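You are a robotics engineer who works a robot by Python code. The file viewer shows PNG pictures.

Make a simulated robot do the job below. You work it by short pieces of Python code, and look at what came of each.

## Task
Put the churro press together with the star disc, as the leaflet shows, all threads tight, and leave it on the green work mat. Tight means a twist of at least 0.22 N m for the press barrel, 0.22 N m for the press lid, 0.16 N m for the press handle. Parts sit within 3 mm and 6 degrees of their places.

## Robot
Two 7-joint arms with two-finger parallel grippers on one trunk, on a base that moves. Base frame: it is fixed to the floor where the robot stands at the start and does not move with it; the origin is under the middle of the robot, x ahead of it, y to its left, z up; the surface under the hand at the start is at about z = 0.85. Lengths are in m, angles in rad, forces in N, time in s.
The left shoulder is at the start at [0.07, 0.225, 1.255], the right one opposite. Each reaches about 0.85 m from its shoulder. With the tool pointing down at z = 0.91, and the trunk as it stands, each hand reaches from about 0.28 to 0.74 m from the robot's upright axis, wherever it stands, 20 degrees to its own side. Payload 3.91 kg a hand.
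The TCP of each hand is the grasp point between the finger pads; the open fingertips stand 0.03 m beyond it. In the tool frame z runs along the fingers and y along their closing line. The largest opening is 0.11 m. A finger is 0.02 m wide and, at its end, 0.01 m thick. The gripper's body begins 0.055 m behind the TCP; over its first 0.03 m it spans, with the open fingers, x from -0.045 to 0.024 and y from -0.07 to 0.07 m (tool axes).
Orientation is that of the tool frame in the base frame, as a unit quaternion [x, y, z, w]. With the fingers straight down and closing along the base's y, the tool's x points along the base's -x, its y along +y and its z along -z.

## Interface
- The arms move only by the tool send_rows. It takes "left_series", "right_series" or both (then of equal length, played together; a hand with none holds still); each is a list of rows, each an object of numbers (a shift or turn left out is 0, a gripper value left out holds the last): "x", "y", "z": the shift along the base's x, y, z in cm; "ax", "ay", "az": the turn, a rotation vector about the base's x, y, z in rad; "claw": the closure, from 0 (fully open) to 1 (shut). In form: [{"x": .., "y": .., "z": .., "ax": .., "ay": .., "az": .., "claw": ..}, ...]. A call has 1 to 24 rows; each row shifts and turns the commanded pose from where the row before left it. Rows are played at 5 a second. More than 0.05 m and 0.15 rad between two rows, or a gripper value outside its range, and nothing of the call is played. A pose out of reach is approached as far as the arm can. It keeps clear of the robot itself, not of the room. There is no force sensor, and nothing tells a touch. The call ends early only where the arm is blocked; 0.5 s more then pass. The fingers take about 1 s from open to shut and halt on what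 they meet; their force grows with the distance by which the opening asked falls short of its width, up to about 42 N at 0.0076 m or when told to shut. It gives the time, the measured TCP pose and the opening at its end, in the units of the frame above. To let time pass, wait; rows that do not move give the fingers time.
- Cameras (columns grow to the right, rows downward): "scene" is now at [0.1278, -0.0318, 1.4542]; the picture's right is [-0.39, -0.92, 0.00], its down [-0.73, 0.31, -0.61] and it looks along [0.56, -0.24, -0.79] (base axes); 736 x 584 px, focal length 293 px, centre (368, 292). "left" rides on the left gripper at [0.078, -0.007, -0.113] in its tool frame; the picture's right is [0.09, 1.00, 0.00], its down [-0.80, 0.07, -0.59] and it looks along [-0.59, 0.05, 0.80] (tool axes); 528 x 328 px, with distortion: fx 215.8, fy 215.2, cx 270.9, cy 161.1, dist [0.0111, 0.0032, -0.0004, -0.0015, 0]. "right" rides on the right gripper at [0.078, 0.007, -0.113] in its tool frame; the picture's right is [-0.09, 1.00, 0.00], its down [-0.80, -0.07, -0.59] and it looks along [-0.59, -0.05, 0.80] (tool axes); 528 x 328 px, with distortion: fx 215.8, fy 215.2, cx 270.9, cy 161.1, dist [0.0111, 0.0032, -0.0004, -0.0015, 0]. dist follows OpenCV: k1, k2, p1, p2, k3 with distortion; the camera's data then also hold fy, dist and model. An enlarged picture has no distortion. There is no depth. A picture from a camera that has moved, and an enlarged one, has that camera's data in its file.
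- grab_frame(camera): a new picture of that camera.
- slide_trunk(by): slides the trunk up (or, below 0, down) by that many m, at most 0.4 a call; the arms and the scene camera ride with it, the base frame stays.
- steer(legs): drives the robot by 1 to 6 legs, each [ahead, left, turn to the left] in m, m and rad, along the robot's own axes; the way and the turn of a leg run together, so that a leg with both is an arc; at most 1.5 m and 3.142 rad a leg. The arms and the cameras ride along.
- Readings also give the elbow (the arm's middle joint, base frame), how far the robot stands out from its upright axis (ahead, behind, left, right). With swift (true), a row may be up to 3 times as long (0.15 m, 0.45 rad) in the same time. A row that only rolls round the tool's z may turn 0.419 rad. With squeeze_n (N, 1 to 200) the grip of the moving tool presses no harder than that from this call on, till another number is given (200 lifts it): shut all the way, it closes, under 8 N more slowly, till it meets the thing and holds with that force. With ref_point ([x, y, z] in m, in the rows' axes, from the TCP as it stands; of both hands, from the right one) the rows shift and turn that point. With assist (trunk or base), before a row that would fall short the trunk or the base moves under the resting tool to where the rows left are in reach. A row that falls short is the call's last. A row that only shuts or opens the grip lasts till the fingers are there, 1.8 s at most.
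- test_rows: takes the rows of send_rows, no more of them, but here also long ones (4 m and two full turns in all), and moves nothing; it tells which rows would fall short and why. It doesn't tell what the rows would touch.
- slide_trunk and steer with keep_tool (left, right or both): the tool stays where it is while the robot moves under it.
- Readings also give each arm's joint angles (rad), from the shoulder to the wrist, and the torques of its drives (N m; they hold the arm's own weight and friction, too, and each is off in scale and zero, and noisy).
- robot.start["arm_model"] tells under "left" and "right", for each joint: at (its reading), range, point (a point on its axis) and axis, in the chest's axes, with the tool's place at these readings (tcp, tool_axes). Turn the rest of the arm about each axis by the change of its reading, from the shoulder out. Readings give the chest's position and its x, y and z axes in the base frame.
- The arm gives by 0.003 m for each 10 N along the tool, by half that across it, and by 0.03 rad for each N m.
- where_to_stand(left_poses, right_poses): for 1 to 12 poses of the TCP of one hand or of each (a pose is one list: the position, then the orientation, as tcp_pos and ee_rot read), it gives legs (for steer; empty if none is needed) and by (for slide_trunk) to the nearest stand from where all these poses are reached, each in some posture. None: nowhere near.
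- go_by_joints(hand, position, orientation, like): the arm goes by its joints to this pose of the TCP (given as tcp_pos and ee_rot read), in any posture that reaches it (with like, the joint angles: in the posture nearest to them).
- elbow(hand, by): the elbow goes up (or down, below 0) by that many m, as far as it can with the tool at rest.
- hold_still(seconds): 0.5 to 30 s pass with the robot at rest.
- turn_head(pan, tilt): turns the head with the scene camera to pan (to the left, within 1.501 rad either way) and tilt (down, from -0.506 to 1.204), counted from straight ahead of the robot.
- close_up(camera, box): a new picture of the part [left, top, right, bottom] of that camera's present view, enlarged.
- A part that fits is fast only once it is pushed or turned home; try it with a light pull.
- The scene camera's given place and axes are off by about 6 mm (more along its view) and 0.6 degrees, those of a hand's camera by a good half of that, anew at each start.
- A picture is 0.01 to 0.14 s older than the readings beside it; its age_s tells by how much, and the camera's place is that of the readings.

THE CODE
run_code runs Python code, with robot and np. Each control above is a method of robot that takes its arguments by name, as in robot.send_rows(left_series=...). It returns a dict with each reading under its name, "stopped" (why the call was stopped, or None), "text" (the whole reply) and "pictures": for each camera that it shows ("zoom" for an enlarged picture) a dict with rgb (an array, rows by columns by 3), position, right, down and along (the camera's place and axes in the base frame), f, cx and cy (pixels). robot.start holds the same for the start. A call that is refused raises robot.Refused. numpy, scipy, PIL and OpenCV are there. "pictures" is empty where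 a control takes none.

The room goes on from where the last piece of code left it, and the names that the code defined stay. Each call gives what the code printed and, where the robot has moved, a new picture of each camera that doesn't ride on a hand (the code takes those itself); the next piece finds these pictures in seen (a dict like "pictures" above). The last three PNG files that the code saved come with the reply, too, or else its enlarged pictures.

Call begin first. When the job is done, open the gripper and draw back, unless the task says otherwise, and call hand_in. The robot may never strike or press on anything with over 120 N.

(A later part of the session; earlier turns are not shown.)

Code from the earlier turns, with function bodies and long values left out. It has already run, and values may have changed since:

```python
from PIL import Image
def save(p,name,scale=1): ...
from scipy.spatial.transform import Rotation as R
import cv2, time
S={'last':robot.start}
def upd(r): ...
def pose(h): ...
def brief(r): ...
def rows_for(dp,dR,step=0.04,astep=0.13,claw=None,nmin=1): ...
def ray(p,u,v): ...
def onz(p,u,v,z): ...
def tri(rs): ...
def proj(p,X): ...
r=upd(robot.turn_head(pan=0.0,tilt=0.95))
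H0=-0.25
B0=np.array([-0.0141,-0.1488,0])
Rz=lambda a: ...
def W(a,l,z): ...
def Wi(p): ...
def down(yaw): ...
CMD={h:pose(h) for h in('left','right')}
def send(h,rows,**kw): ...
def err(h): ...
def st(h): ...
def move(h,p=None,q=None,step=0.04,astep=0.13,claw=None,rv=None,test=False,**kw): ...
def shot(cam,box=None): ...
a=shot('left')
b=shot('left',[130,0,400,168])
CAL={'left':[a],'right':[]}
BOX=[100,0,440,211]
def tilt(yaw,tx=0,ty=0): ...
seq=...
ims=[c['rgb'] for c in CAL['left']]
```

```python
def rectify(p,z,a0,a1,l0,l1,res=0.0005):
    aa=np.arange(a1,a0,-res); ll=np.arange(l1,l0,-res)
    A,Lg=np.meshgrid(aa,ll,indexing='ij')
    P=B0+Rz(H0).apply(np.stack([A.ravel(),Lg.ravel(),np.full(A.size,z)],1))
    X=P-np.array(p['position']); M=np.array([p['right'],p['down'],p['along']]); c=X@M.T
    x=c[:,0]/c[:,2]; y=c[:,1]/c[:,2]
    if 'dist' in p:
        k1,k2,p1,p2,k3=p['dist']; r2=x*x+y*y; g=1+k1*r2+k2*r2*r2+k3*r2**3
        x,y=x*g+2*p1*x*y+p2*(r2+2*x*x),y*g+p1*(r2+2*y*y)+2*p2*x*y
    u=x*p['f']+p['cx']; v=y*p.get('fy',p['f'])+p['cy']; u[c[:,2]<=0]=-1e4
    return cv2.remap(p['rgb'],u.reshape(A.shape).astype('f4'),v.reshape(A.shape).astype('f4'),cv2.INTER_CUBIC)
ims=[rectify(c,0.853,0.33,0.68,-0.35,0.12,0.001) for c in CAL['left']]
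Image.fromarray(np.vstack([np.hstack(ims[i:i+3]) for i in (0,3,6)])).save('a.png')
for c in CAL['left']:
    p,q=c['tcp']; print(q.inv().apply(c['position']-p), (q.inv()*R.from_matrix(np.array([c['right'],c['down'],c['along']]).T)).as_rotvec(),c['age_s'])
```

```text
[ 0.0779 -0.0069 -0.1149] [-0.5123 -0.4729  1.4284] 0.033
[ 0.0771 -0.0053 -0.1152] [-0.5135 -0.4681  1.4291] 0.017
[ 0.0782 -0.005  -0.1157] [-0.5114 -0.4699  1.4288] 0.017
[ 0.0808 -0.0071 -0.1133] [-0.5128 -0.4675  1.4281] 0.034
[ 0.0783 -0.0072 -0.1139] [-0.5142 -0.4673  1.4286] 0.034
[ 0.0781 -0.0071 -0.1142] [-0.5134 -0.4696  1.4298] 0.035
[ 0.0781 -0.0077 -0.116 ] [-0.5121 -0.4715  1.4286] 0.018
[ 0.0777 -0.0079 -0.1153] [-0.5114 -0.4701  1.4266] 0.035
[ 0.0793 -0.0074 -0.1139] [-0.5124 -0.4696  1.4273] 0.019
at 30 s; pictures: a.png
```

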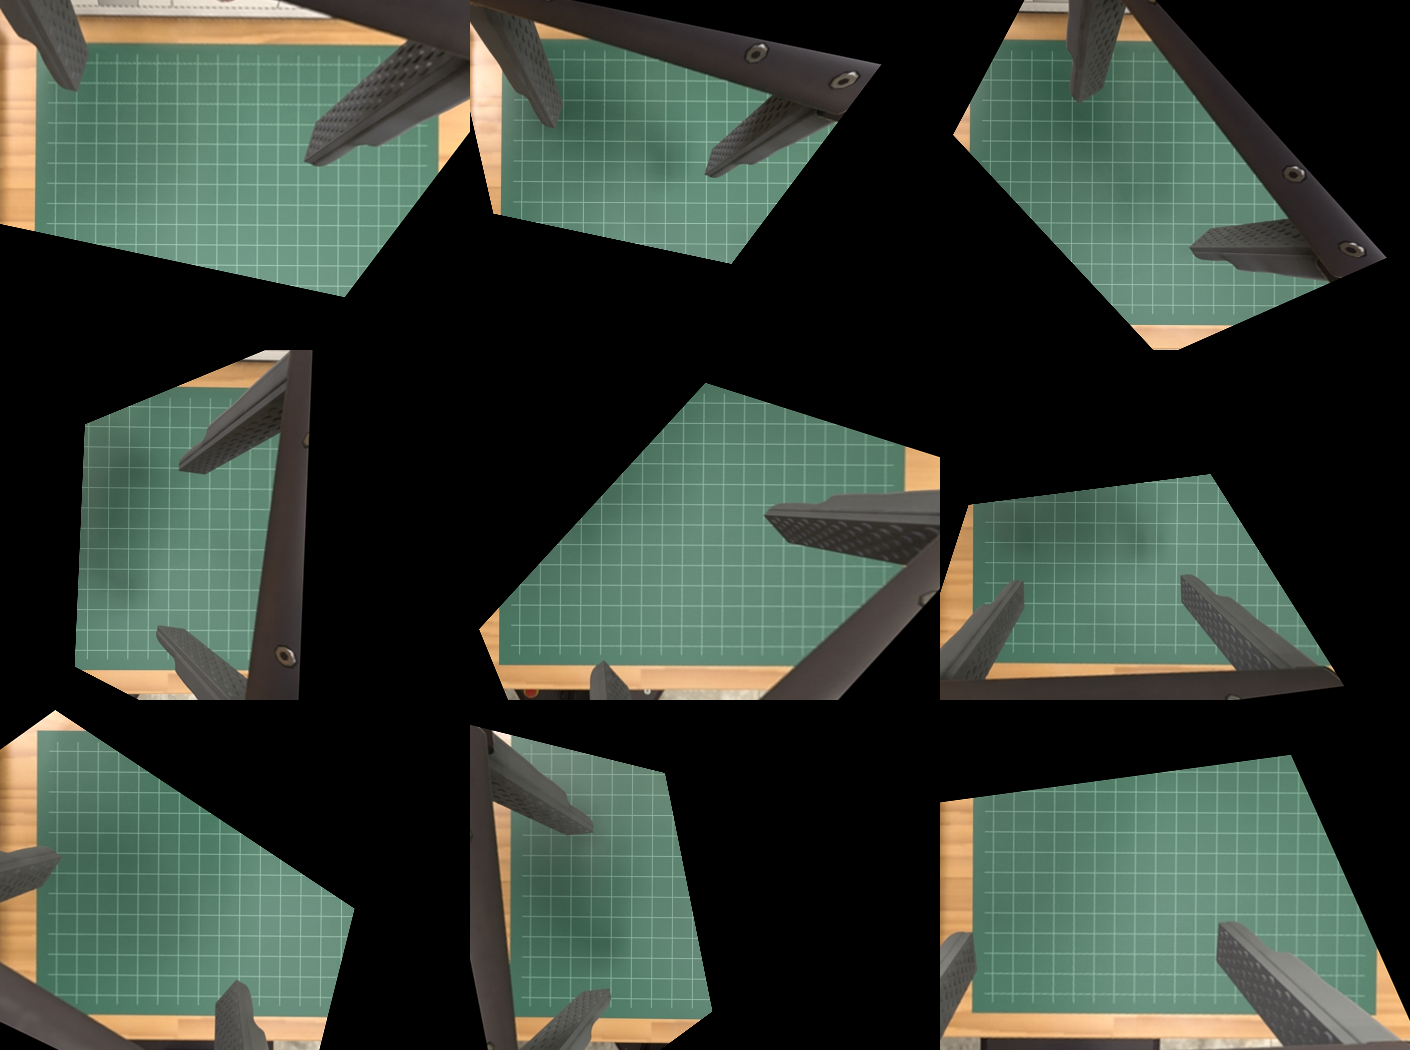

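```python
from scipy.optimize import least_squares
from scipy import ndimage as ni
def crossings(p,z=0.853,res=0.0005):
    a0,a1,l0,l1=0.33,0.68,-0.35,0.12
    im=rectify(p,z,a0,a1,l0,l1,res).astype(float)
    g=im.mean(2); green=(im[...,1]>im[...,0]+12)&(im[...,1]>im[...,2]+3)
    ok=ni.binary_erosion(ni.binary_closing(green,iterations=3),iterations=14)
    hp=ni.gaussian_filter(g,1.2)-ni.gaussian_filter(g,5)
    h=ni.uniform_filter1d(hp,25,axis=1); v=ni.uniform_filter1d(hp,25,axis=0)
    s=np.minimum(h,v); s2=ni.gaussian_filter(h+v,0.8)
    mx=(s2==ni.maximum_filter(s2,21))&ok&(s>1.5)
    out=[]
    for i,j in zip(*np.nonzero(mx)):
        di=0.5*(h[i-1,j]-h[i+1,j])/(h[i-1,j]-2*h[i,j]+h[i+1,j]); dj=0.5*(v[i,j-1]-v[i,j+1])/(v[i,j-1]-2*v[i,j]+v[i,j+1])
        if abs(di)>1.2 or abs(dj)>1.2: continue
        out.append([a1-(i+di)*res,l1-(j+dj)*res])
    out=np.array(out)
    uv=proj(p,np.array([W(a,l,z) for a,l in out]))
    return out,uv
def assign(out,org=(0.362,0.086)):
    d=(out-np.array(org))/0.02
    c=d[np.argsort(np.linalg.norm(d-np.median(d,0),axis=1))[:15]]
    off=np.angle(np.exp(2j*np.pi*c).mean(0))/(2*np.pi)
    idx=np.round(d-off)
    for _ in range(3):
        A=np.c_[idx,np.ones(len(idx))]; good=np.linalg.norm(d-off-idx,axis=1)<0.45
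        M=np.linalg.lstsq(A[good],d[good],rcond=None)[0]
        idx=np.round((d-M[2])@np.linalg.inv(M[:2]))
    e=np.linalg.norm(np.c_[idx,np.ones(len(idx))]@M-d,axis=1)
    return idx,e<0.12,off*20
def camR(p): 
    return R.from_matrix(np.array([p['right'],p['down'],p['along']]).T)
def corr(p,x):
    q=dict(p); Rc=camR(p); q['position']=np.array(p['position'])+Rc.apply(x[:3]); M=(Rc*R.from_rotvec(x[3:6])).as_matrix()
    q['right'],q['down'],q['along']=M.T; return q
OBS={'left':[],'right':[],'scene':[]}
for c in CAL['left']:
    out,uv=crossings(c); idx,good,off=assign(out); print(len(out),good.sum(),off,idx.min(0),idx.max(0))
    OBS['left'].append((c,idx[good],uv[good]))
def matpts(m,idx):
    P=np.c_[idx*0.02*m[4],np.zeros(len(idx))]
    return W(m[0],m[1],m[2])+(Rz(H0+m[3])*R.from_rotvec([m[5],m[6],0])).apply(P)
def fit(cams):
    n=sum(len(OBS[c]) for c in cams)
    def res(x):
        m=x[:7]; o=[]; k=7+6*len(cams)
        for i,cn in enumerate(cams):
            xc=x[7+6*i:13+6*i]
            for c,idx,uv in OBS[cn]:
                e=x[k:k+6];k+=6
                o.append(((proj(corr(corr(c,xc),e),matpts(m,idx))-uv)/0.7).ravel())
                o.append(e/np.array([.0004]*3+[.0015]*3))
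            o.append(xc/np.array([.005]*3+[.01]*3))
        o.append([(m[4]-1)/0.002,m[5]/0.002,m[6]/0.002])
        return np.concatenate(o)
    x0=np.zeros(7+6*len(cams)+6*n); x0[:7]=[0.362,0.086,0.853,0,1,0,0]
    s=least_squares(res,x0,loss='soft_l1',x_scale=0.001)
    print('rms',np.sqrt(np.mean(s.fun**2))*0.7,'mat',s.x[:7])
    sd=np.sqrt(np.diag(np.linalg.inv(s.jac.T@s.jac)))
    for i,cn in enumerate(cams): print(cn,s.x[7+6*i:13+6*i],'sd',sd[7+6*i:13+6*i])
    print((s.x[7+6*len(cams):].reshape(-1,6)*1000).round(1)); print('sd mat',sd[:7])
    return s.x
x=fit(['left'])
```

```text
158 158 [-5.9239 -2.8867] [  2. -19.] [13. -1.]
88 88 [-3.3334 -0.6834] [  4. -14.] [13. -1.]
120 119 [-4.3063  1.5868] [  1. -16.] [13. -1.]
94 93 [-0.564   5.4811] [  1. -12.] [13. -3.]
158 157 [2.9473 1.9009] [  1. -19.] [13. -1.]
89 88 [ 4.7521 -0.9927] [  1. -15.] [ 9. -1.]
132 132 [ 3.7813 -3.9189] [  1. -15.] [13. -1.]
82 82 [ 1.67   -6.9858] [ 1. -9.] [13. -1.]
177 177 [ 4.9468 -0.8997] [  1. -19.] [12. -1.]
rms 0.13800055100197198 mat [ 0.3622  0.0847  0.8512 -0.0031  0.9999 -0.0005 -0.0003]
left [ 0.0004  0.0005  0.0074 -0.0079  0.0014 -0.0035] sd [0.0003 0.0011 0.0016 0.0009 0.0029 0.0045]
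[[ 0.9 -0.2 -1.1  1.4  1.6  0.8]
 [-0.9 -1.4  0.1  0.5 -1.9  0. ]
 [ 0.1  0.3 -0.1 -1.1  0.   0.3]
 [ 0.1  1.5  0.4 -2.5  0.4  0.2]
 [-0.  -0.3  0.1  0.8 -0.9 -0.1]
 [-0.3  0.1 -0.1 -0.2  0.1 -1.4]
 [-0.1 -0.2  0.   1.1 -0.1 -0.3]
 [-0.1  0.2  0.3 -0.9  0.3  0.1]
 [ 0.3  0.1 -0.2  0.   0.2  0.1]]
sd mat [0.0008 0.0008 0.0019 0.0054 0.0018 0.0008 0.0008]
at 30 s; pictures: none, as the robot has not moved
```

```python
XC={'left':x[7:13].copy(),'right':np.zeros(6),'scene':np.zeros(6)}
MAT=x[:7].copy()
def settle(t=0.5): return upd(robot.hold_still(seconds=t))
for i in range(4):
    settle(); st('left')
move('left',W(0.44,0.17,1.08),down(-1.57)); st('left')
move('left',W(0.44,0.20,1.02),down(-0.3)); st('left')
for i in range(3):
    settle(); st('left')
a=shot('left'); save(a,'a.png',2)
```

```text
left t 30.3 W [ 0.4629 -0.0284  1.053 ] err mm [3.2 0.9 3. ] rot [0.002 0.006 0.001] w 0.1099 
   q [2.065, 0.126, -1.909, 1.758, -1.234, 0.183, 0.094] tau [15.44, 4.06, 6.44, -4.2, -0.19, -0.34, -0.56] elb [0.339 0.243 1.389]
left t 30.8 W [ 0.4629 -0.0283  1.053 ] err mm [3.2 1.  3. ] rot [0.002 0.006 0.001] w 0.1099 
   q [2.065, 0.126, -1.909, 1.758, -1.234, 0.183, 0.094] tau [14.77, 4.29, 6.55, -3.93, -0.18, -0.38, -0.52] elb [0.339 0.243 1.389]
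left t 31.3 W [ 0.4629 -0.0283  1.053 ] err mm [3.2 1.  3. ] rot [0.002 0.006 0.001] w 0.1099 
   q [2.065, 0.126, -1.909, 1.758, -1.234, 0.183, 0.094] tau [14.94, 4.08, 6.21, -4.15, -0.16, -0.38, -0.55] elb [0.339 0.243 1.389]
left t 31.8 W [ 0.4629 -0.0283  1.053 ] err mm [3.2 1.  3. ] rot [0.002 0.006 0.001] w 0.1099 
   q [2.065, 0.126, -1.909, 1.758, -1.234, 0.183, 0.094] tau [15.27, 3.78, 6.12, -3.97, -0.16, -0.31, -0.57] elb [0.339 0.243 1.389]
left t 34.8 W [0.4405 0.1696 1.0822] err mm [ 0.4 -0.6  2.2] rot [-0.007 -0.001 -0.005] w 0.1099 
   q [2.278, 0.691, -2.126, 1.995, -1.281, 0.449, 1.222] tau [13.7, -0.62, 6.44, -4.47, -0.16, -0.03, -0.62] elb [0.263 0.402 1.402]
left t 37.5 W [0.4403 0.2022 1.0214] err mm [0.8 2.1 1.4] rot [ 0.     0.    -0.001] w 0.1099 
   q [2.086, 0.803, -2.098, 1.997, -1.295, 0.258, 2.414] tau [14.2, -0.9, 6.78, -2.61, -0.24, 0.02, -0.61] elb [0.269 0.429 1.351]
left t 38.0 W [0.4403 0.2022 1.0215] err mm [0.8 2.1 1.5] rot [ 0.001  0.002 -0.001] w 0.1099 
   q [2.086, 0.803, -2.098, 1.997, -1.295, 0.258, 2.412] tau [14.09, -0.96, 6.47, -2.72, -0.13, -0.09, -0.59] elb [0.269 0.429 1.351]
left t 38.5 W [0.4403 0.2021 1.0215] err mm [0.8 2.  1.5] rot [ 0.001  0.002 -0.001] w 0.1099 
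   q [2.086, 0.803, -2.098, 1.997, -1.295, 0.258, 2.412] tau [14.24, -0.61, 6.37, -2.85, -0.13, -0.09, -0.53] elb [0.269 0.429 1.351]
left t 39.0 W [0.4403 0.2022 1.0215] err mm [0.8 2.1 1.5] rot [ 0.001  0.002 -0.001] w 0.1099 
   q [2.086, 0.803, -2.1, 1.997, -1.295, 0.258, 2.412] tau [13.7, -0.52, 6.64, -2.7, -0.12, -0.07, -0.58] elb [0.269 0.429 1.351]
at 39 s; pictures: scene, a.png
```

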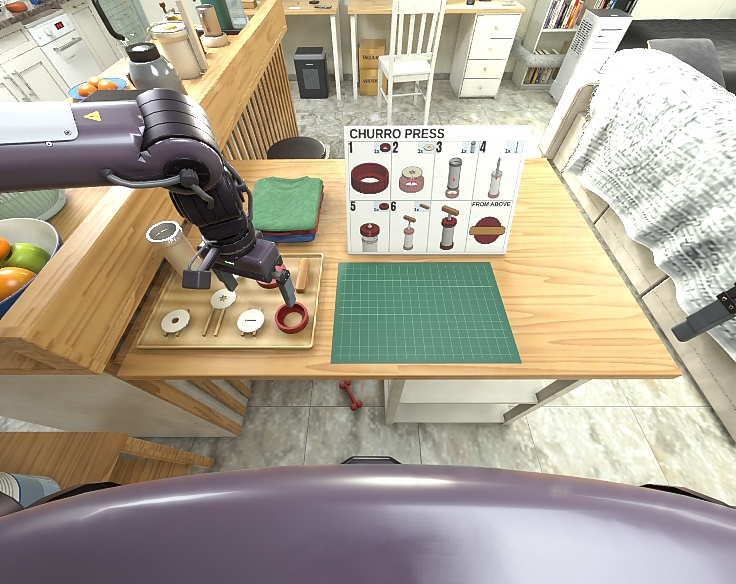

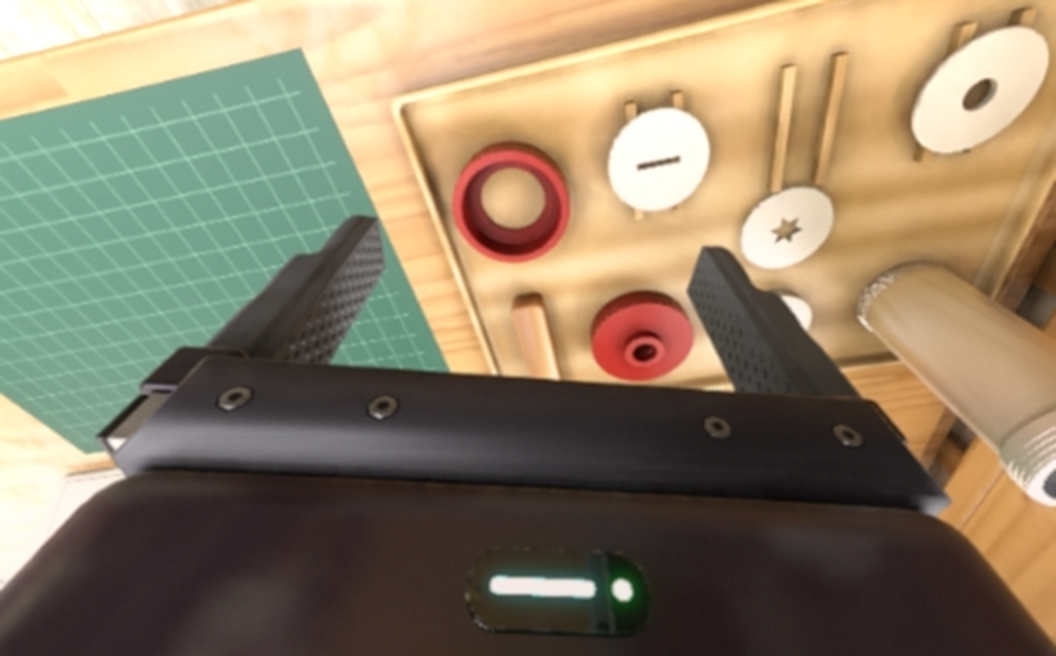

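```python
CMD['right']=pose('right')
seq=[(0.48,-0.18,1.03,0.0,0,0),(0.50,-0.16,0.93,0.5,0,0),(0.48,-0.16,0.99,1.2,0,-0.2),(0.48,-0.14,0.93,2.0,0,0),(0.46,-0.16,1.0,2.7,0.1,0),(0.46,-0.14,0.93,3.4,0,0),(0.47,-0.18,1.0,4.0,0,0.15),(0.48,-0.16,0.95,2.0,0,-0.4),(0.48,-0.16,0.95,0.9,0,-0.6)]
CAL['right']=[]
for s in seq:
    move('right',W(*s[:3]),tilt(*s[3:])); settle(); st('right')
    CAL['right'].append(shot('right',BOX))
ims=[c['rgb'] for c in CAL['right']]
Image.fromarray(np.vstack([np.hstack(ims[i:i+3]) for i in (0,3,6)])).save('a.png')
OBS['right']=[]
for c in CAL['right']:
    out,uv=crossings(c,0.851); idx,good,off=assign(out,(0.362,0.085)); print(len(out),good.sum(),off,idx.min(0),idx.max(0))
    OBS['right'].append((c,idx[good],uv[good]))
    p,q=c['tcp']; print(q.inv().apply(c['position']-p), (q.inv()*camR(c)).as_rotvec(),c['age_s'])
x=fit(['right'])
```

```text
right t 42.4 W [ 0.4807 -0.1806  1.0296] err mm [ 0.6 -0.7 -0.4] rot [-0.004 -0.003 -0.001] w 0.1101 
   q [-0.949, 2.553, 0.881, 1.848, -1.133, 0.396, 2.737] tau [15.2, 1.48, 7.48, -3.54, -0.07, 0.07, -0.09] elb [ 0.285 -0.381  1.394]
!! None | clock: 43.5
left_tcp_pos: [0.4623, -0.0608, 1.0197]
left_ee_rot: [0.272, 0.962, -0.001, -0.001]
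left_width: 0.1099
left_joint angles: [2.091, 0.808, -2.096, 2.004, -1.299, 0.26, 2.416]
left_joint torques: [13.37, -1.09, 6.35, -2.75, -0.01, 0.01, -0.61]
left_elbow: [0.3535, 0.2009, 1.3519]
right_tcp_pos: [0.418, -0.4374, 0.9788]
right_ee_rot: [-0.001, 1.0, 0.0, 0.003]
right_width: 0.1101
right_join
right t 44.0 W [ 0.4906 -0.1725  0.9781] err mm [ 0.6  0.1 -0.7] rot [0.002 0.002 0.   ] w 0.1101 
   q [-1.143, 2.557, 0.962, 1.768, -1.143, 0.272, 2.449] tau [16.46, 0.84, 7.92, -2.63, -0.04, 0.09, -0.12] elb [ 0.308 -0.376  1.349]
right t 46.5 W [ 0.4831 -0.1594  0.9906] err mm [ 3.1 -0.2  0.6] rot [-0.002  0.01  -0.002] w 0.1101 
   q [-1.045, 2.443, 0.871, 1.899, -0.918, 0.279, 1.545] tau [14.53, 2.17, 8.03, -2.5, 0.34, 0.08, -0.07] elb [ 0.279 -0.409  1.364]
!! None | clock: 47.7
left_tcp_pos: [0.4626, -0.061, 1.0193]
left_ee_rot: [0.272, 0.962, 0.0, -0.002]
left_width: 0.1099
left_joint angles: [2.103, 0.801, -2.117, 2.005, -1.283, 0.265, 2.419]
left_joint torques: [13.79, -0.2, 6.7, -2.76, -0.16, -0.06, -0.55]
left_elbow: [0.3481, 0.1979, 1.3577]
right_tcp_pos: [0.4148, -0.414, 0.9592]
right_ee_rot: [-0.634, 0.772, 0.024, 0.043]
right_width: 0.1101
right_join
right t 48.2 W [ 0.4812 -0.1506  0.9595] err mm [0.1 0.2 0.3] rot [ 0.     0.    -0.002] w 0.1101 
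   q [-1.14, 2.557, 0.89, 1.819, -0.969, 0.265, 1.141] tau [16.26, 1.43, 7.91, -2.17, 0.13, 0.09, -0.1] elb [ 0.307 -0.379  1.352]
right t 50.8 W [ 0.4602 -0.1583  1.0007] err mm [0.6 1.6 0.7] rot [-0.001 -0.002 -0.005] w 0.1101 
   q [-0.909, 2.552, 0.77, 1.976, -0.902, 0.325, 0.169] tau [14.14, 1.77, 7.34, -3.36, 0.16, 0.01, -0.08] elb [ 0.28  -0.383  1.397]
!! None | clock: 52.2
left_tcp_pos: [0.4625, -0.061, 1.0193]
left_ee_rot: [0.272, 0.962, -0.001, -0.001]
left_width: 0.1099
left_joint angles: [2.1, 0.801, -2.117, 2.005, -1.281, 0.262, 2.419]
left_joint torques: [13.73, -1.05, 6.74, -3.44, -0.18, -0.08, -0.6]
left_elbow: [0.3528, 0.2008, 1.3581]
right_tcp_pos: [0.3953, -0.4067, 0.9585]
right_ee_rot: [0.99, -0.138, 0.005, -0.023]
right_width: 0.1101
right_j
right t 52.7 W [ 0.4607 -0.1485  0.9585] err mm [0.2 0.  0. ] rot [ 0.     0.    -0.002] w 0.1101 
   q [-1.154, 2.557, 0.93, 1.885, -1.04, 0.215, -0.298] tau [15.84, 1.15, 7.72, -2.27, 0.07, 0.03, -0.09] elb [ 0.308 -0.379  1.351]
right t 55.0 W [ 0.4701 -0.1782  0.9992] err mm [ 0.5  1.7 -0.8] rot [ 0.001 -0.011 -0.008] w 0.1101 
   q [-0.944, 2.429, 0.806, 1.986, -0.941, 0.237, -1.222] tau [13.77, 2.86, 7.76, -2.94, 0.27, -0.01, -0.09] elb [ 0.271 -0.412  1.382]
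right t 59.7 W [ 0.4787 -0.1592  0.9525] err mm [-1.1  1.1  2.5] rot [-0.006  0.001 -0.001] w 0.1101 
   q [-1.169, 2.471, 0.806, 1.705, -0.792, 0.569, 0.644] tau [15.94, 1.78, 7.85, -2.44, 0.38, 0.35, -0.12] elb [ 0.298 -0.402  1.338]
right t 62.5 W [ 0.4784 -0.159   0.9523] err mm [-1.3  1.4  2.3] rot [-0.002  0.013  0.003] w 0.1101 
   q [-0.976, 2.272, 0.506, 2.084, -0.304, -0.017, 1.71] tau [12.66, 3.14, 7.39, -1.49, 1.02, 0.06, -0.15] elb [ 0.242 -0.451  1.356]
188 186 [ 0.9684 -3.9437] [  2. -19.] [13. -1.]
[ 0.0783  0.0082 -0.1141] [-0.4813 -0.5219  1.5947] 0.029
161 159 [ 2.9312 -4.0849] [  2. -19.] [13. -1.]
[ 0.0771  0.0067 -0.1141] [-0.4819 -0.5254  1.5972] 0.046
174 174 [ 3.3701 -0.6967] [  1. -17.] [13. -1.]
[ 0.0782  0.0077 -0.1124] [-0.4843 -0.5295  1.597 ] 0.047
138 137 [3.305  0.8956] [  1. -15.] [13. -3.]
[ 0.0779  0.006  -0.1122] [-0.4795 -0.5292  1.5958] 0.047
159 159 [0.0618 3.5019] [  1. -19.] [12. -1.]
[ 0.0786  0.0046 -0.1132] [-0.4822 -0.5248  1.5966] 0.03
129 129 [-1.6696  3.5573] [  1. -19.] [ 9. -1.]
[ 0.0781  0.0057 -0.1136] [-0.4791 -0.5247  1.5956] 0.031
148 145 [-4.8413  0.7638] [  1. -19.] [13. -4.]
[ 0.0794  0.0071 -0.1142] [-0.4832 -0.5292  1.596 ] 0.031
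173 153 [2.5079 0.5823] [  1. -16.] [13. -1.]
[ 0.0785  0.006  -0.1111] [-0.4823 -0.526   1.5988] 0.032
164 163 [ 4.929  -1.5292] [  1. -16.] [13. -1.]
[ 0.0776  0.0071 -0.1112] [-0.4817 -0.5292  1.5963] 0.049
rms 0.10392080240215959 mat [ 0.3632  0.0858  0.8506 -0.0064  1.0008  0.001   0.0003]
right [ 0.0034 -0.0037 -0.0067 -0.0114 -0.0011  0.0068] sd [0.0003 0.0007 0.0008 0.0008 0.0022 0.0025]
[[-0.3 -0.4  0.5  0.3 -2.   0.7]
 [ 0.2 -0.8  0.2  0.3 -0.4  0.3]
 [-0.2  0.  -0.1 -0.2  0.  -0.6]
 [ 0.   0.3 -0.  -1.2  0.7  0.7]
 [ 0.   0.1  0.2 -0.2  0.4  0.2]
 [ 0.3  0.3  0.1 -1.1 -0.1  1. ]
 [ 0.2 -0.5 -0.4  1.2 -0.1 -0.3]
 [-0.5  1.  -0.3  0.2  0.3 -2.2]
 [ 0.1 -0.  -0.1  0.3  0.3 -0.4]]
sd mat [0.0008 0.0007 0.001  0.0032 0.0022 0.0008 0.0008]
at 62 s; pictures: scene, a.png
```

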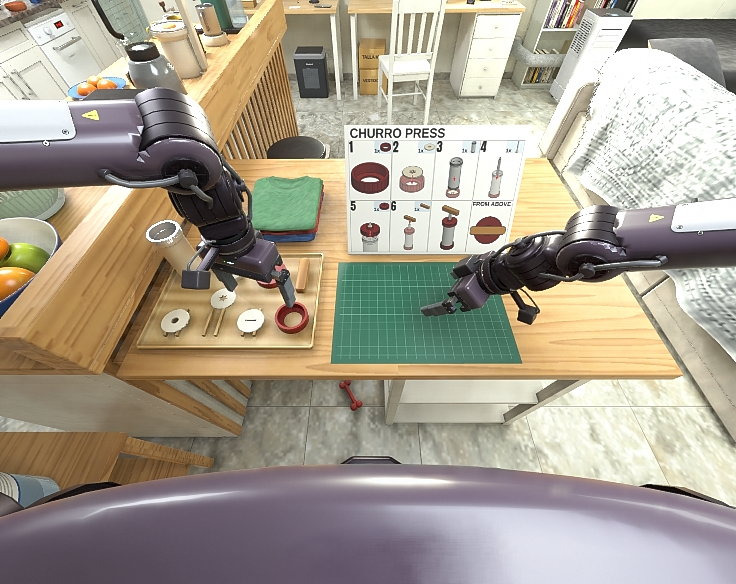

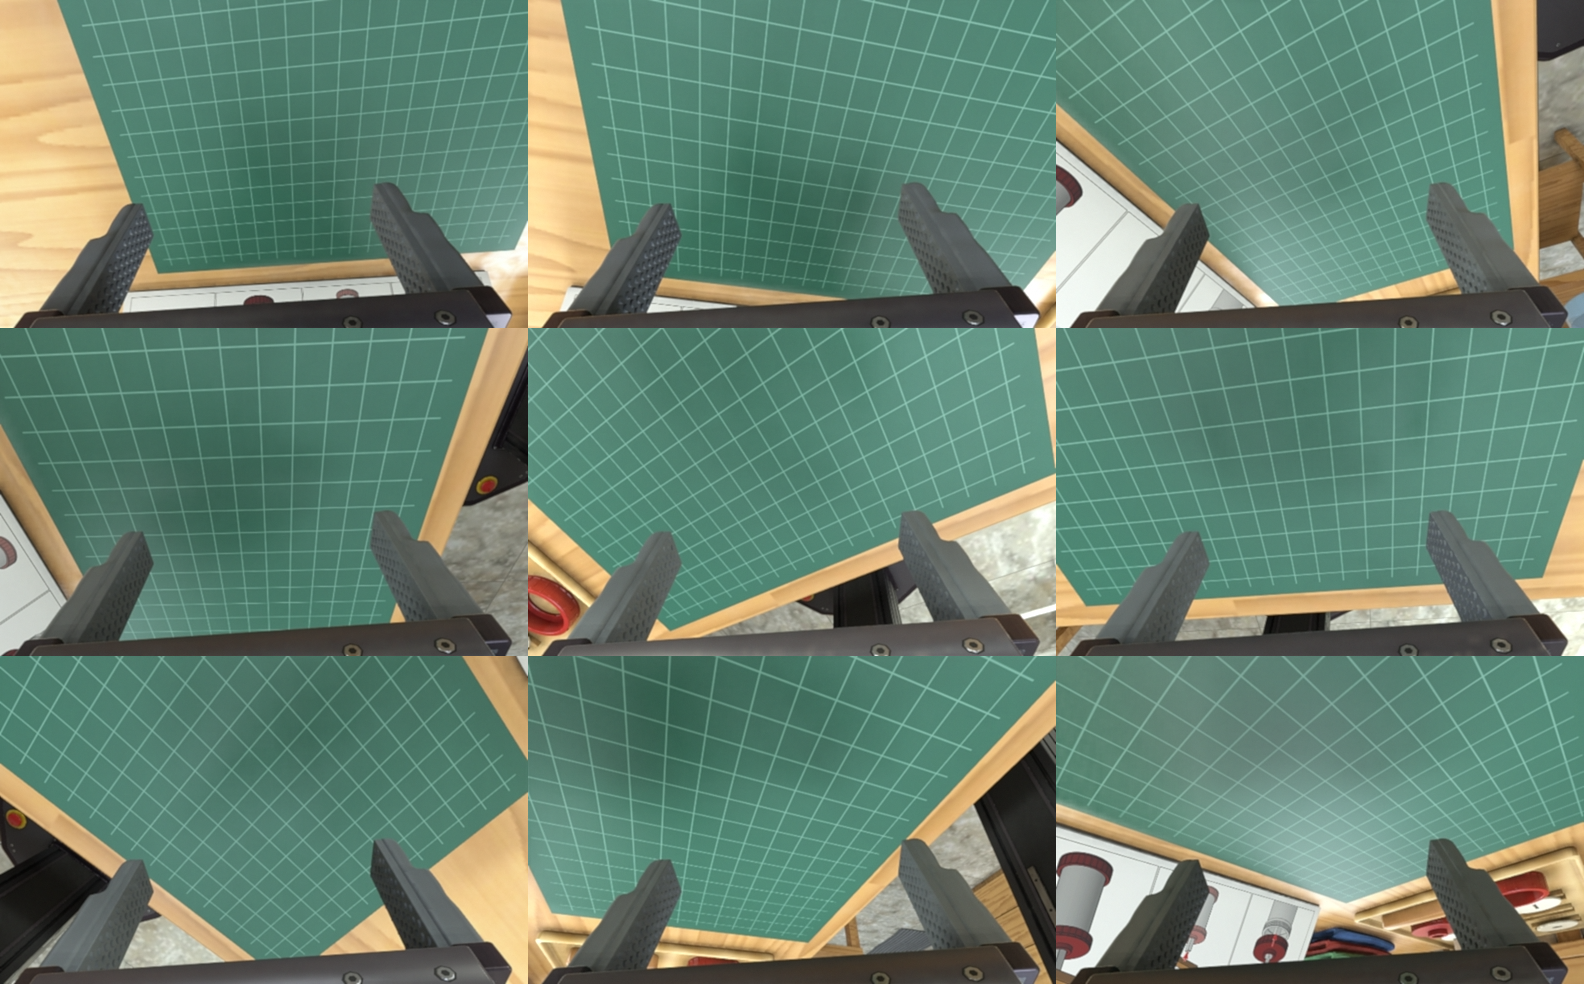

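```python
OBS['scene']=[]
c=shot('scene',[320,245,535,375]); save(c,'a.png')
out,uv=crossings(c,0.851); idx,good,off=assign(out,(0.362,0.085)); print(len(out),good.sum(),off,idx.min(0),idx.max(0))
Image.fromarray(rectify(c,0.851,0.33,0.68,-0.35,0.12,0.0005)).save('b.png')
x=fit(['left','right']); MAT=x[:7].copy(); XC['left']=x[7:13].copy(); XC['right']=x[13:19].copy()
AM=robot.start['arm_model']
def fk_chest(h,q):
    m=AM[h]; Rm=R.identity(); t=np.zeros(3); pts=[]
    for i in range(7):
        pt=np.array(m['point'][i]); ax=np.array(m['axis'][i]); ax=ax/np.linalg.norm(ax)
        pts.append(Rm.apply(pt)+t)
        Ri=R.from_rotvec(ax*(q[i]-m['at'][i]))
        t=t+Rm.apply(pt-Ri.apply(pt)); Rm=Rm*Ri
    return Rm.apply(m['tcp'])+t, Rm*R.from_matrix(np.array(m['tool_axes']).T), np.array(pts)
def fk(h,q,dz=0):
    r=S['last']; C=np.array(r['chest axes']); c=np.array(r['chest position'])+[0,0,dz]
    Rc=R.from_matrix(C)
    if abs(Rc.as_rotvec()[2]-H0)>0.1: Rc=Rc.inv()
    p,Q,pts=fk_chest(h,q); return Rc.apply(p)+c,Rc*Q,Rc.apply(pts)+c
for h in('left','right'):
    p,Q,pts=fk(h,S['last'][h+'_joint angles']); print(p,pose(h)[0],(Q*pose(h)[1].inv()).as_rotvec(),pts[3],S['last'][h+'_elbow'])
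```

```text
201 201 [7.9916 7.7905] [  1. -20.] [13. -2.]
rms 0.12192284297543594 mat [ 0.3623  0.0849  0.851  -0.0031  0.9997  0.0002 -0.0001]
left [ 0.0004  0.0003  0.0077 -0.0078  0.0012 -0.0035] sd [0.0003 0.0005 0.0008 0.0009 0.0012 0.0016]
right [ 0.0032 -0.0033 -0.007  -0.011   0.0012  0.0043] sd [0.0003 0.0006 0.0007 0.0008 0.0014 0.0015]
[[ 1.  -0.1 -1.   1.4  2.1  1.1]
 [-0.8 -1.4  0.2  0.6 -1.4  0.3]
 [ 0.2  0.3 -0.1 -0.9  0.5  0.5]
 [ 0.2  1.4  0.3 -2.   0.5  0.1]
 [-0.  -0.4  0.1  1.1 -1.  -0.3]
 [-0.4  0.  -0.2 -0.2 -0.1 -1.7]
 [-0.2 -0.2  0.1  0.7 -0.3 -0.4]
 [-0.2  0.3  0.4 -1.4  0.3  0.1]
 [ 0.2  0.1 -0.2 -0.  -0.1 -0.1]
 [-0.4 -0.5  0.5 -0.  -2.8  0.2]
 [ 0.1 -1.   0.1  0.  -1.2 -0.2]
 [-0.2 -0.1 -0.1  0.  -0.2 -0.7]
 [ 0.1  0.2 -0.1 -0.8  0.6  0.7]
 [ 0.1  0.1  0.2 -0.2  0.5  0.4]
 [ 0.4  0.4  0.2 -1.3  0.2  1.3]
 [ 0.1 -0.4 -0.3  0.8 -0.1 -0.3]
 [-0.4  1.1 -0.2  0.7  0.7 -1.5]
 [ 0.   0.  -0.1  0.3  0.7  0.1]]
sd mat [0.0004 0.0004 0.0008 0.0018 0.0015 0.0006 0.0006]
[ 0.4576 -0.0596  1.0221] [ 0.4626 -0.0615  1.0194] [-0.0024 -0.0043 -0.0014] [0.3512 0.2    1.3562] [0.3521, 0.1966, 1.3591]
[ 0.4067 -0.4187  0.9533] [ 0.4101 -0.4212  0.9523] [-0.0024 -0.0043 -0.0013] [ 0.1109 -0.6427  1.3514] [0.109, -0.6456, 1.3557]
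at 62 s; pictures: a.png, b.png
```

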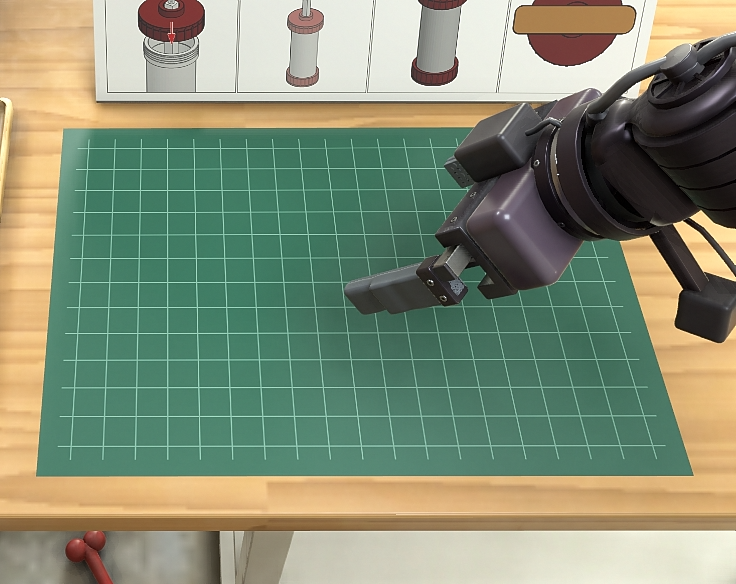

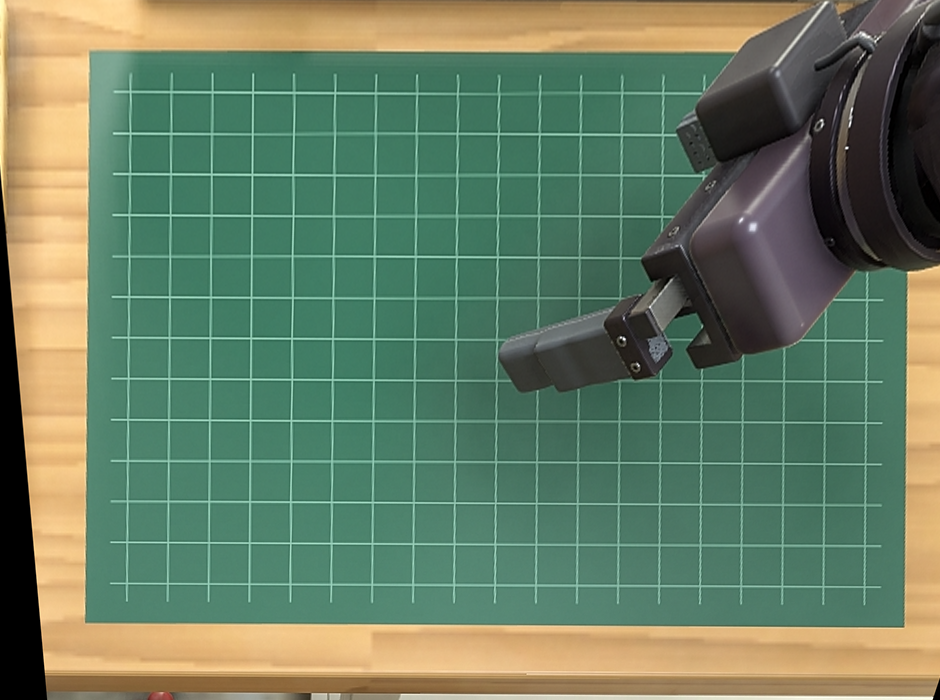

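```python
idx2=idx.copy(); idx2[:,1]+=1
def fitcam(c,idx,uv,x0=None,prior=(.008,.012)):
    f=lambda xc: np.r_[((proj(corr(c,xc),matpts(MAT,idx))-uv)/0.5).ravel(),xc/np.array([prior[0]]*3+[prior[1]]*3)]
    s=least_squares(f,np.zeros(6) if x0 is None else x0,loss='soft_l1',x_scale=0.001); return s.x,np.sqrt(np.mean(s.fun[:-6]**2))*0.5
XC['scene'],rms=fitcam(c,idx2[good],uv[good]); print(XC['scene'],rms)
_shot=shot
CAMT={}
for h in('left','right'):
    CAMT[h]=(np.mean([c['tcp'][1].inv().apply(c['position']-c['tcp'][0]) for c in CAL[h]],0),R.concatenate([c['tcp'][1].inv()*camR(c) for c in CAL[h]]).mean())
    print(CAMT[h][0],CAMT[h][1].as_matrix().T)
def look(cam,box=None):
    c=_shot(cam,box); q=corr(c,XC[cam]); q['raw']={k:v for k,v in c.items() if k!='rgb'}; return q
def box_at(cam,X,size,pic=None):
    p=pic or look(cam); u,v=proj(p,X)[0]; H,Wd=p['rgb'].shape[:2]
    w=size; h=size*H/Wd
    l=np.clip(u-w/2,0,Wd-w); t=np.clip(v-h/2,0,H-h)
    return [round(l),round(t),round(l+w),round(t+h)]
def zoom(cam,X,size): return look(cam,box_at(cam,X,size))
move('right',W(0.45,-0.25,1.0),tilt(0.9,0,-0.3))
move('left',W(0.45,0.20,1.0),down(-1.57)); settle(); st('left')
a=look('left'); save(a,'a.png',2)
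```

```text
[-0.0044  0.0067  0.0105 -0.0021 -0.0078  0.    ] 0.10367309943640238
[ 0.0784 -0.0069 -0.1147] [[ 0.0882  0.9961  0.0003]
 [-0.8019  0.0712 -0.5932]
 [-0.5909  0.0521  0.8051]]
[ 0.0782  0.0066 -0.1129] [[-0.0877  0.9961  0.0004]
 [-0.8009 -0.0702 -0.5947]
 [-0.5924 -0.0525  0.8039]]
left t 66.9 W [0.4524 0.2024 1.0016] err mm [2.9 1.7 1.6] rot [-0.002  0.003  0.001] w 0.1099 
   q [2.135, 0.737, -2.239, 1.962, -1.168, 0.276, 1.148] tau [14.45, -0.86, 6.5, -3.19, -0.14, -0.14, -0.6] elb [0.274 0.412 1.367]
at 67 s; pictures: scene, a.png
```

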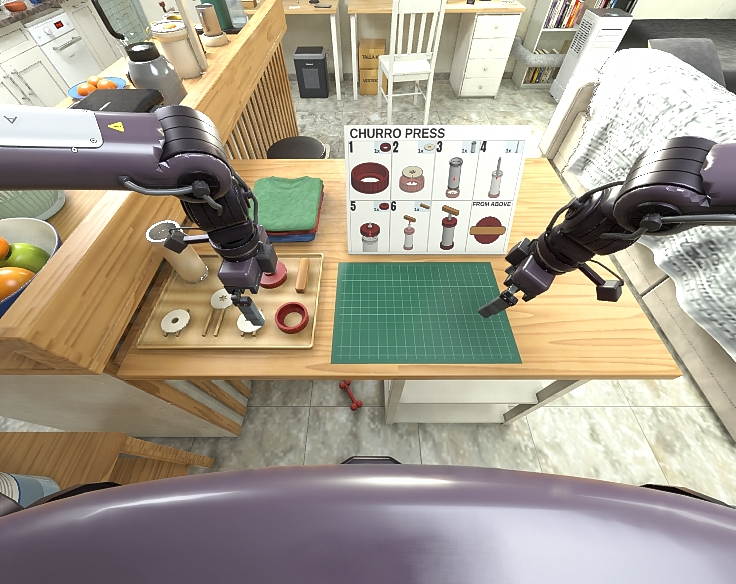

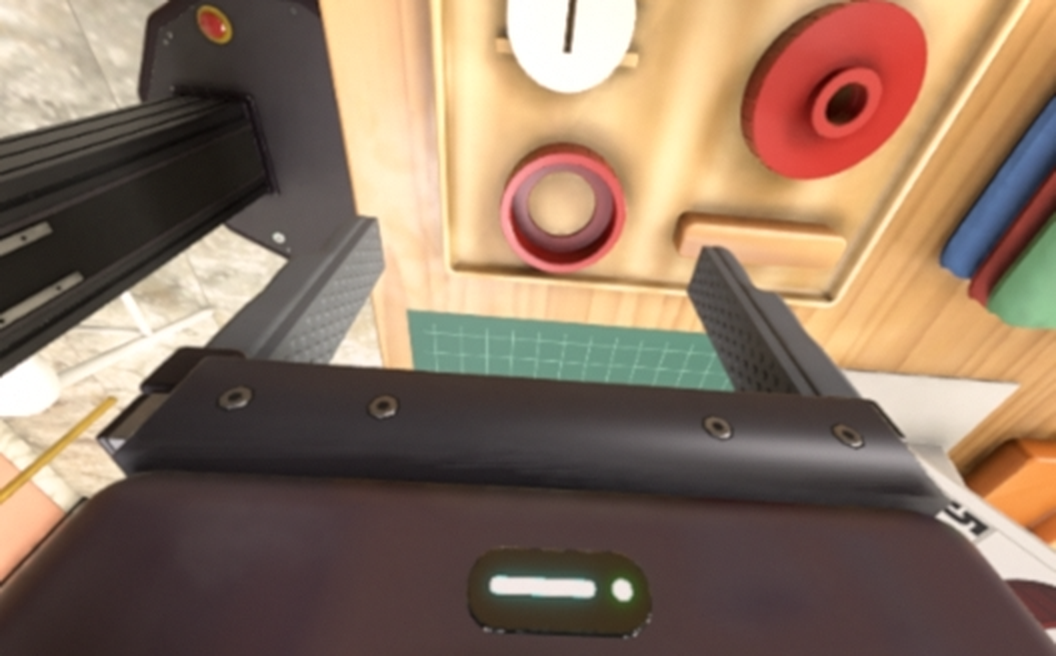

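```python
G={'ring':W(0.462,0.174,0.87),'star':W(0.52,0.345,0.858),'lid':W(0.595,0.245,0.875),'handle':W(0.595,0.165,0.87),'plunger':W(0.60,0.335,0.865),'barrel':W(0.60,0.44,0.93)}
V={k:[] for k in G}
V['ring'].append(zoom('left',G['ring'],100)); V['lid'].append(zoom('left',G['lid'],170))
move('left',W(0.48,0.20,0.97),down(0.0)); settle(); st('left')
V['ring'].append(zoom('left',G['ring'],140))
move('left',W(0.46,0.20,0.98),tilt(0.0,0,-0.5)); settle(); st('left')
full=look('left'); save(full,'b.png',2)
for k in('ring','lid','handle','star'): V[k].append(zoom('left',G[k],140))
move('left',W(0.44,0.15,1.12),down(-0.3)); 
move('left',W(0.44,0.0,1.15),down(-0.3)); settle(); st('left')
for k in('ring','lid','handle','star'): V[k].append(zoom('scene',G[k],80))
def sheet(ims,name,cols=3,size=(528,328)):
    t=[]
    for im in ims:
        im=im['rgb'] if isinstance(im,dict) else im
        c=np.zeros((size[1],size[0],3),'u1'); s=min(size[0]/im.shape[1],size[1]/im.shape[0]); im=cv2.resize(im,None,fx=s,fy=s,interpolation=cv2.INTER_AREA if s<1 else cv2.INTER_CUBIC)[:size[1],:size[0]]; c[:im.shape[0],:im.shape[1]]=im; t.append(c)
    while len(t)%cols: t.append(t[0]*0)
    Image.fromarray(np.vstack([np.hstack(t[i:i+cols]) for i in range(0,len(t),cols)])).save(name)
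sheet(V['ring']+V['lid']+V['handle']+V['star'],'a.png')
c=look('scene',[130,190,330,350]); save(c,'c.png'); SC1=c
```

```text
left t 70.5 W [0.4818 0.2015 0.9733] err mm [2.1 1.  3.3] rot [ 0.003 -0.006 -0.003] w 0.1099 
   q [1.939, 0.719, -2.108, 1.81, -1.225, 0.19, 2.627] tau [15.85, 0.78, 6.76, -2.3, -0.12, -0.04, -0.61] elb [0.298 0.407 1.332]
left t 72.1 W [0.461  0.2004 0.9812] err mm [1.  0.1 1.2] rot [ 0.004 -0.002 -0.001] w 0.1099 
   q [1.927, 0.969, -2.098, 2.243, -1.091, -0.457, 2.758] tau [12.56, -0.28, 6.84, -1.14, 0.14, -0.49, -0.55] elb [0.25  0.462 1.309]
left t 75.6 W [ 0.44   -0.0006  1.151 ] err mm [-0.1 -0.5  1. ] rot [ 0.001 -0.004 -0.003] w 0.1099 
   q [2.309, 0.199, -1.92, 1.705, -1.283, 0.682, 2.752] tau [14.69, 4.76, 5.22, -5.08, -0.14, -0.14, -0.6] elb [0.297 0.263 1.448]
at 76 s; pictures: scene, b.png, a.png, c.png
```

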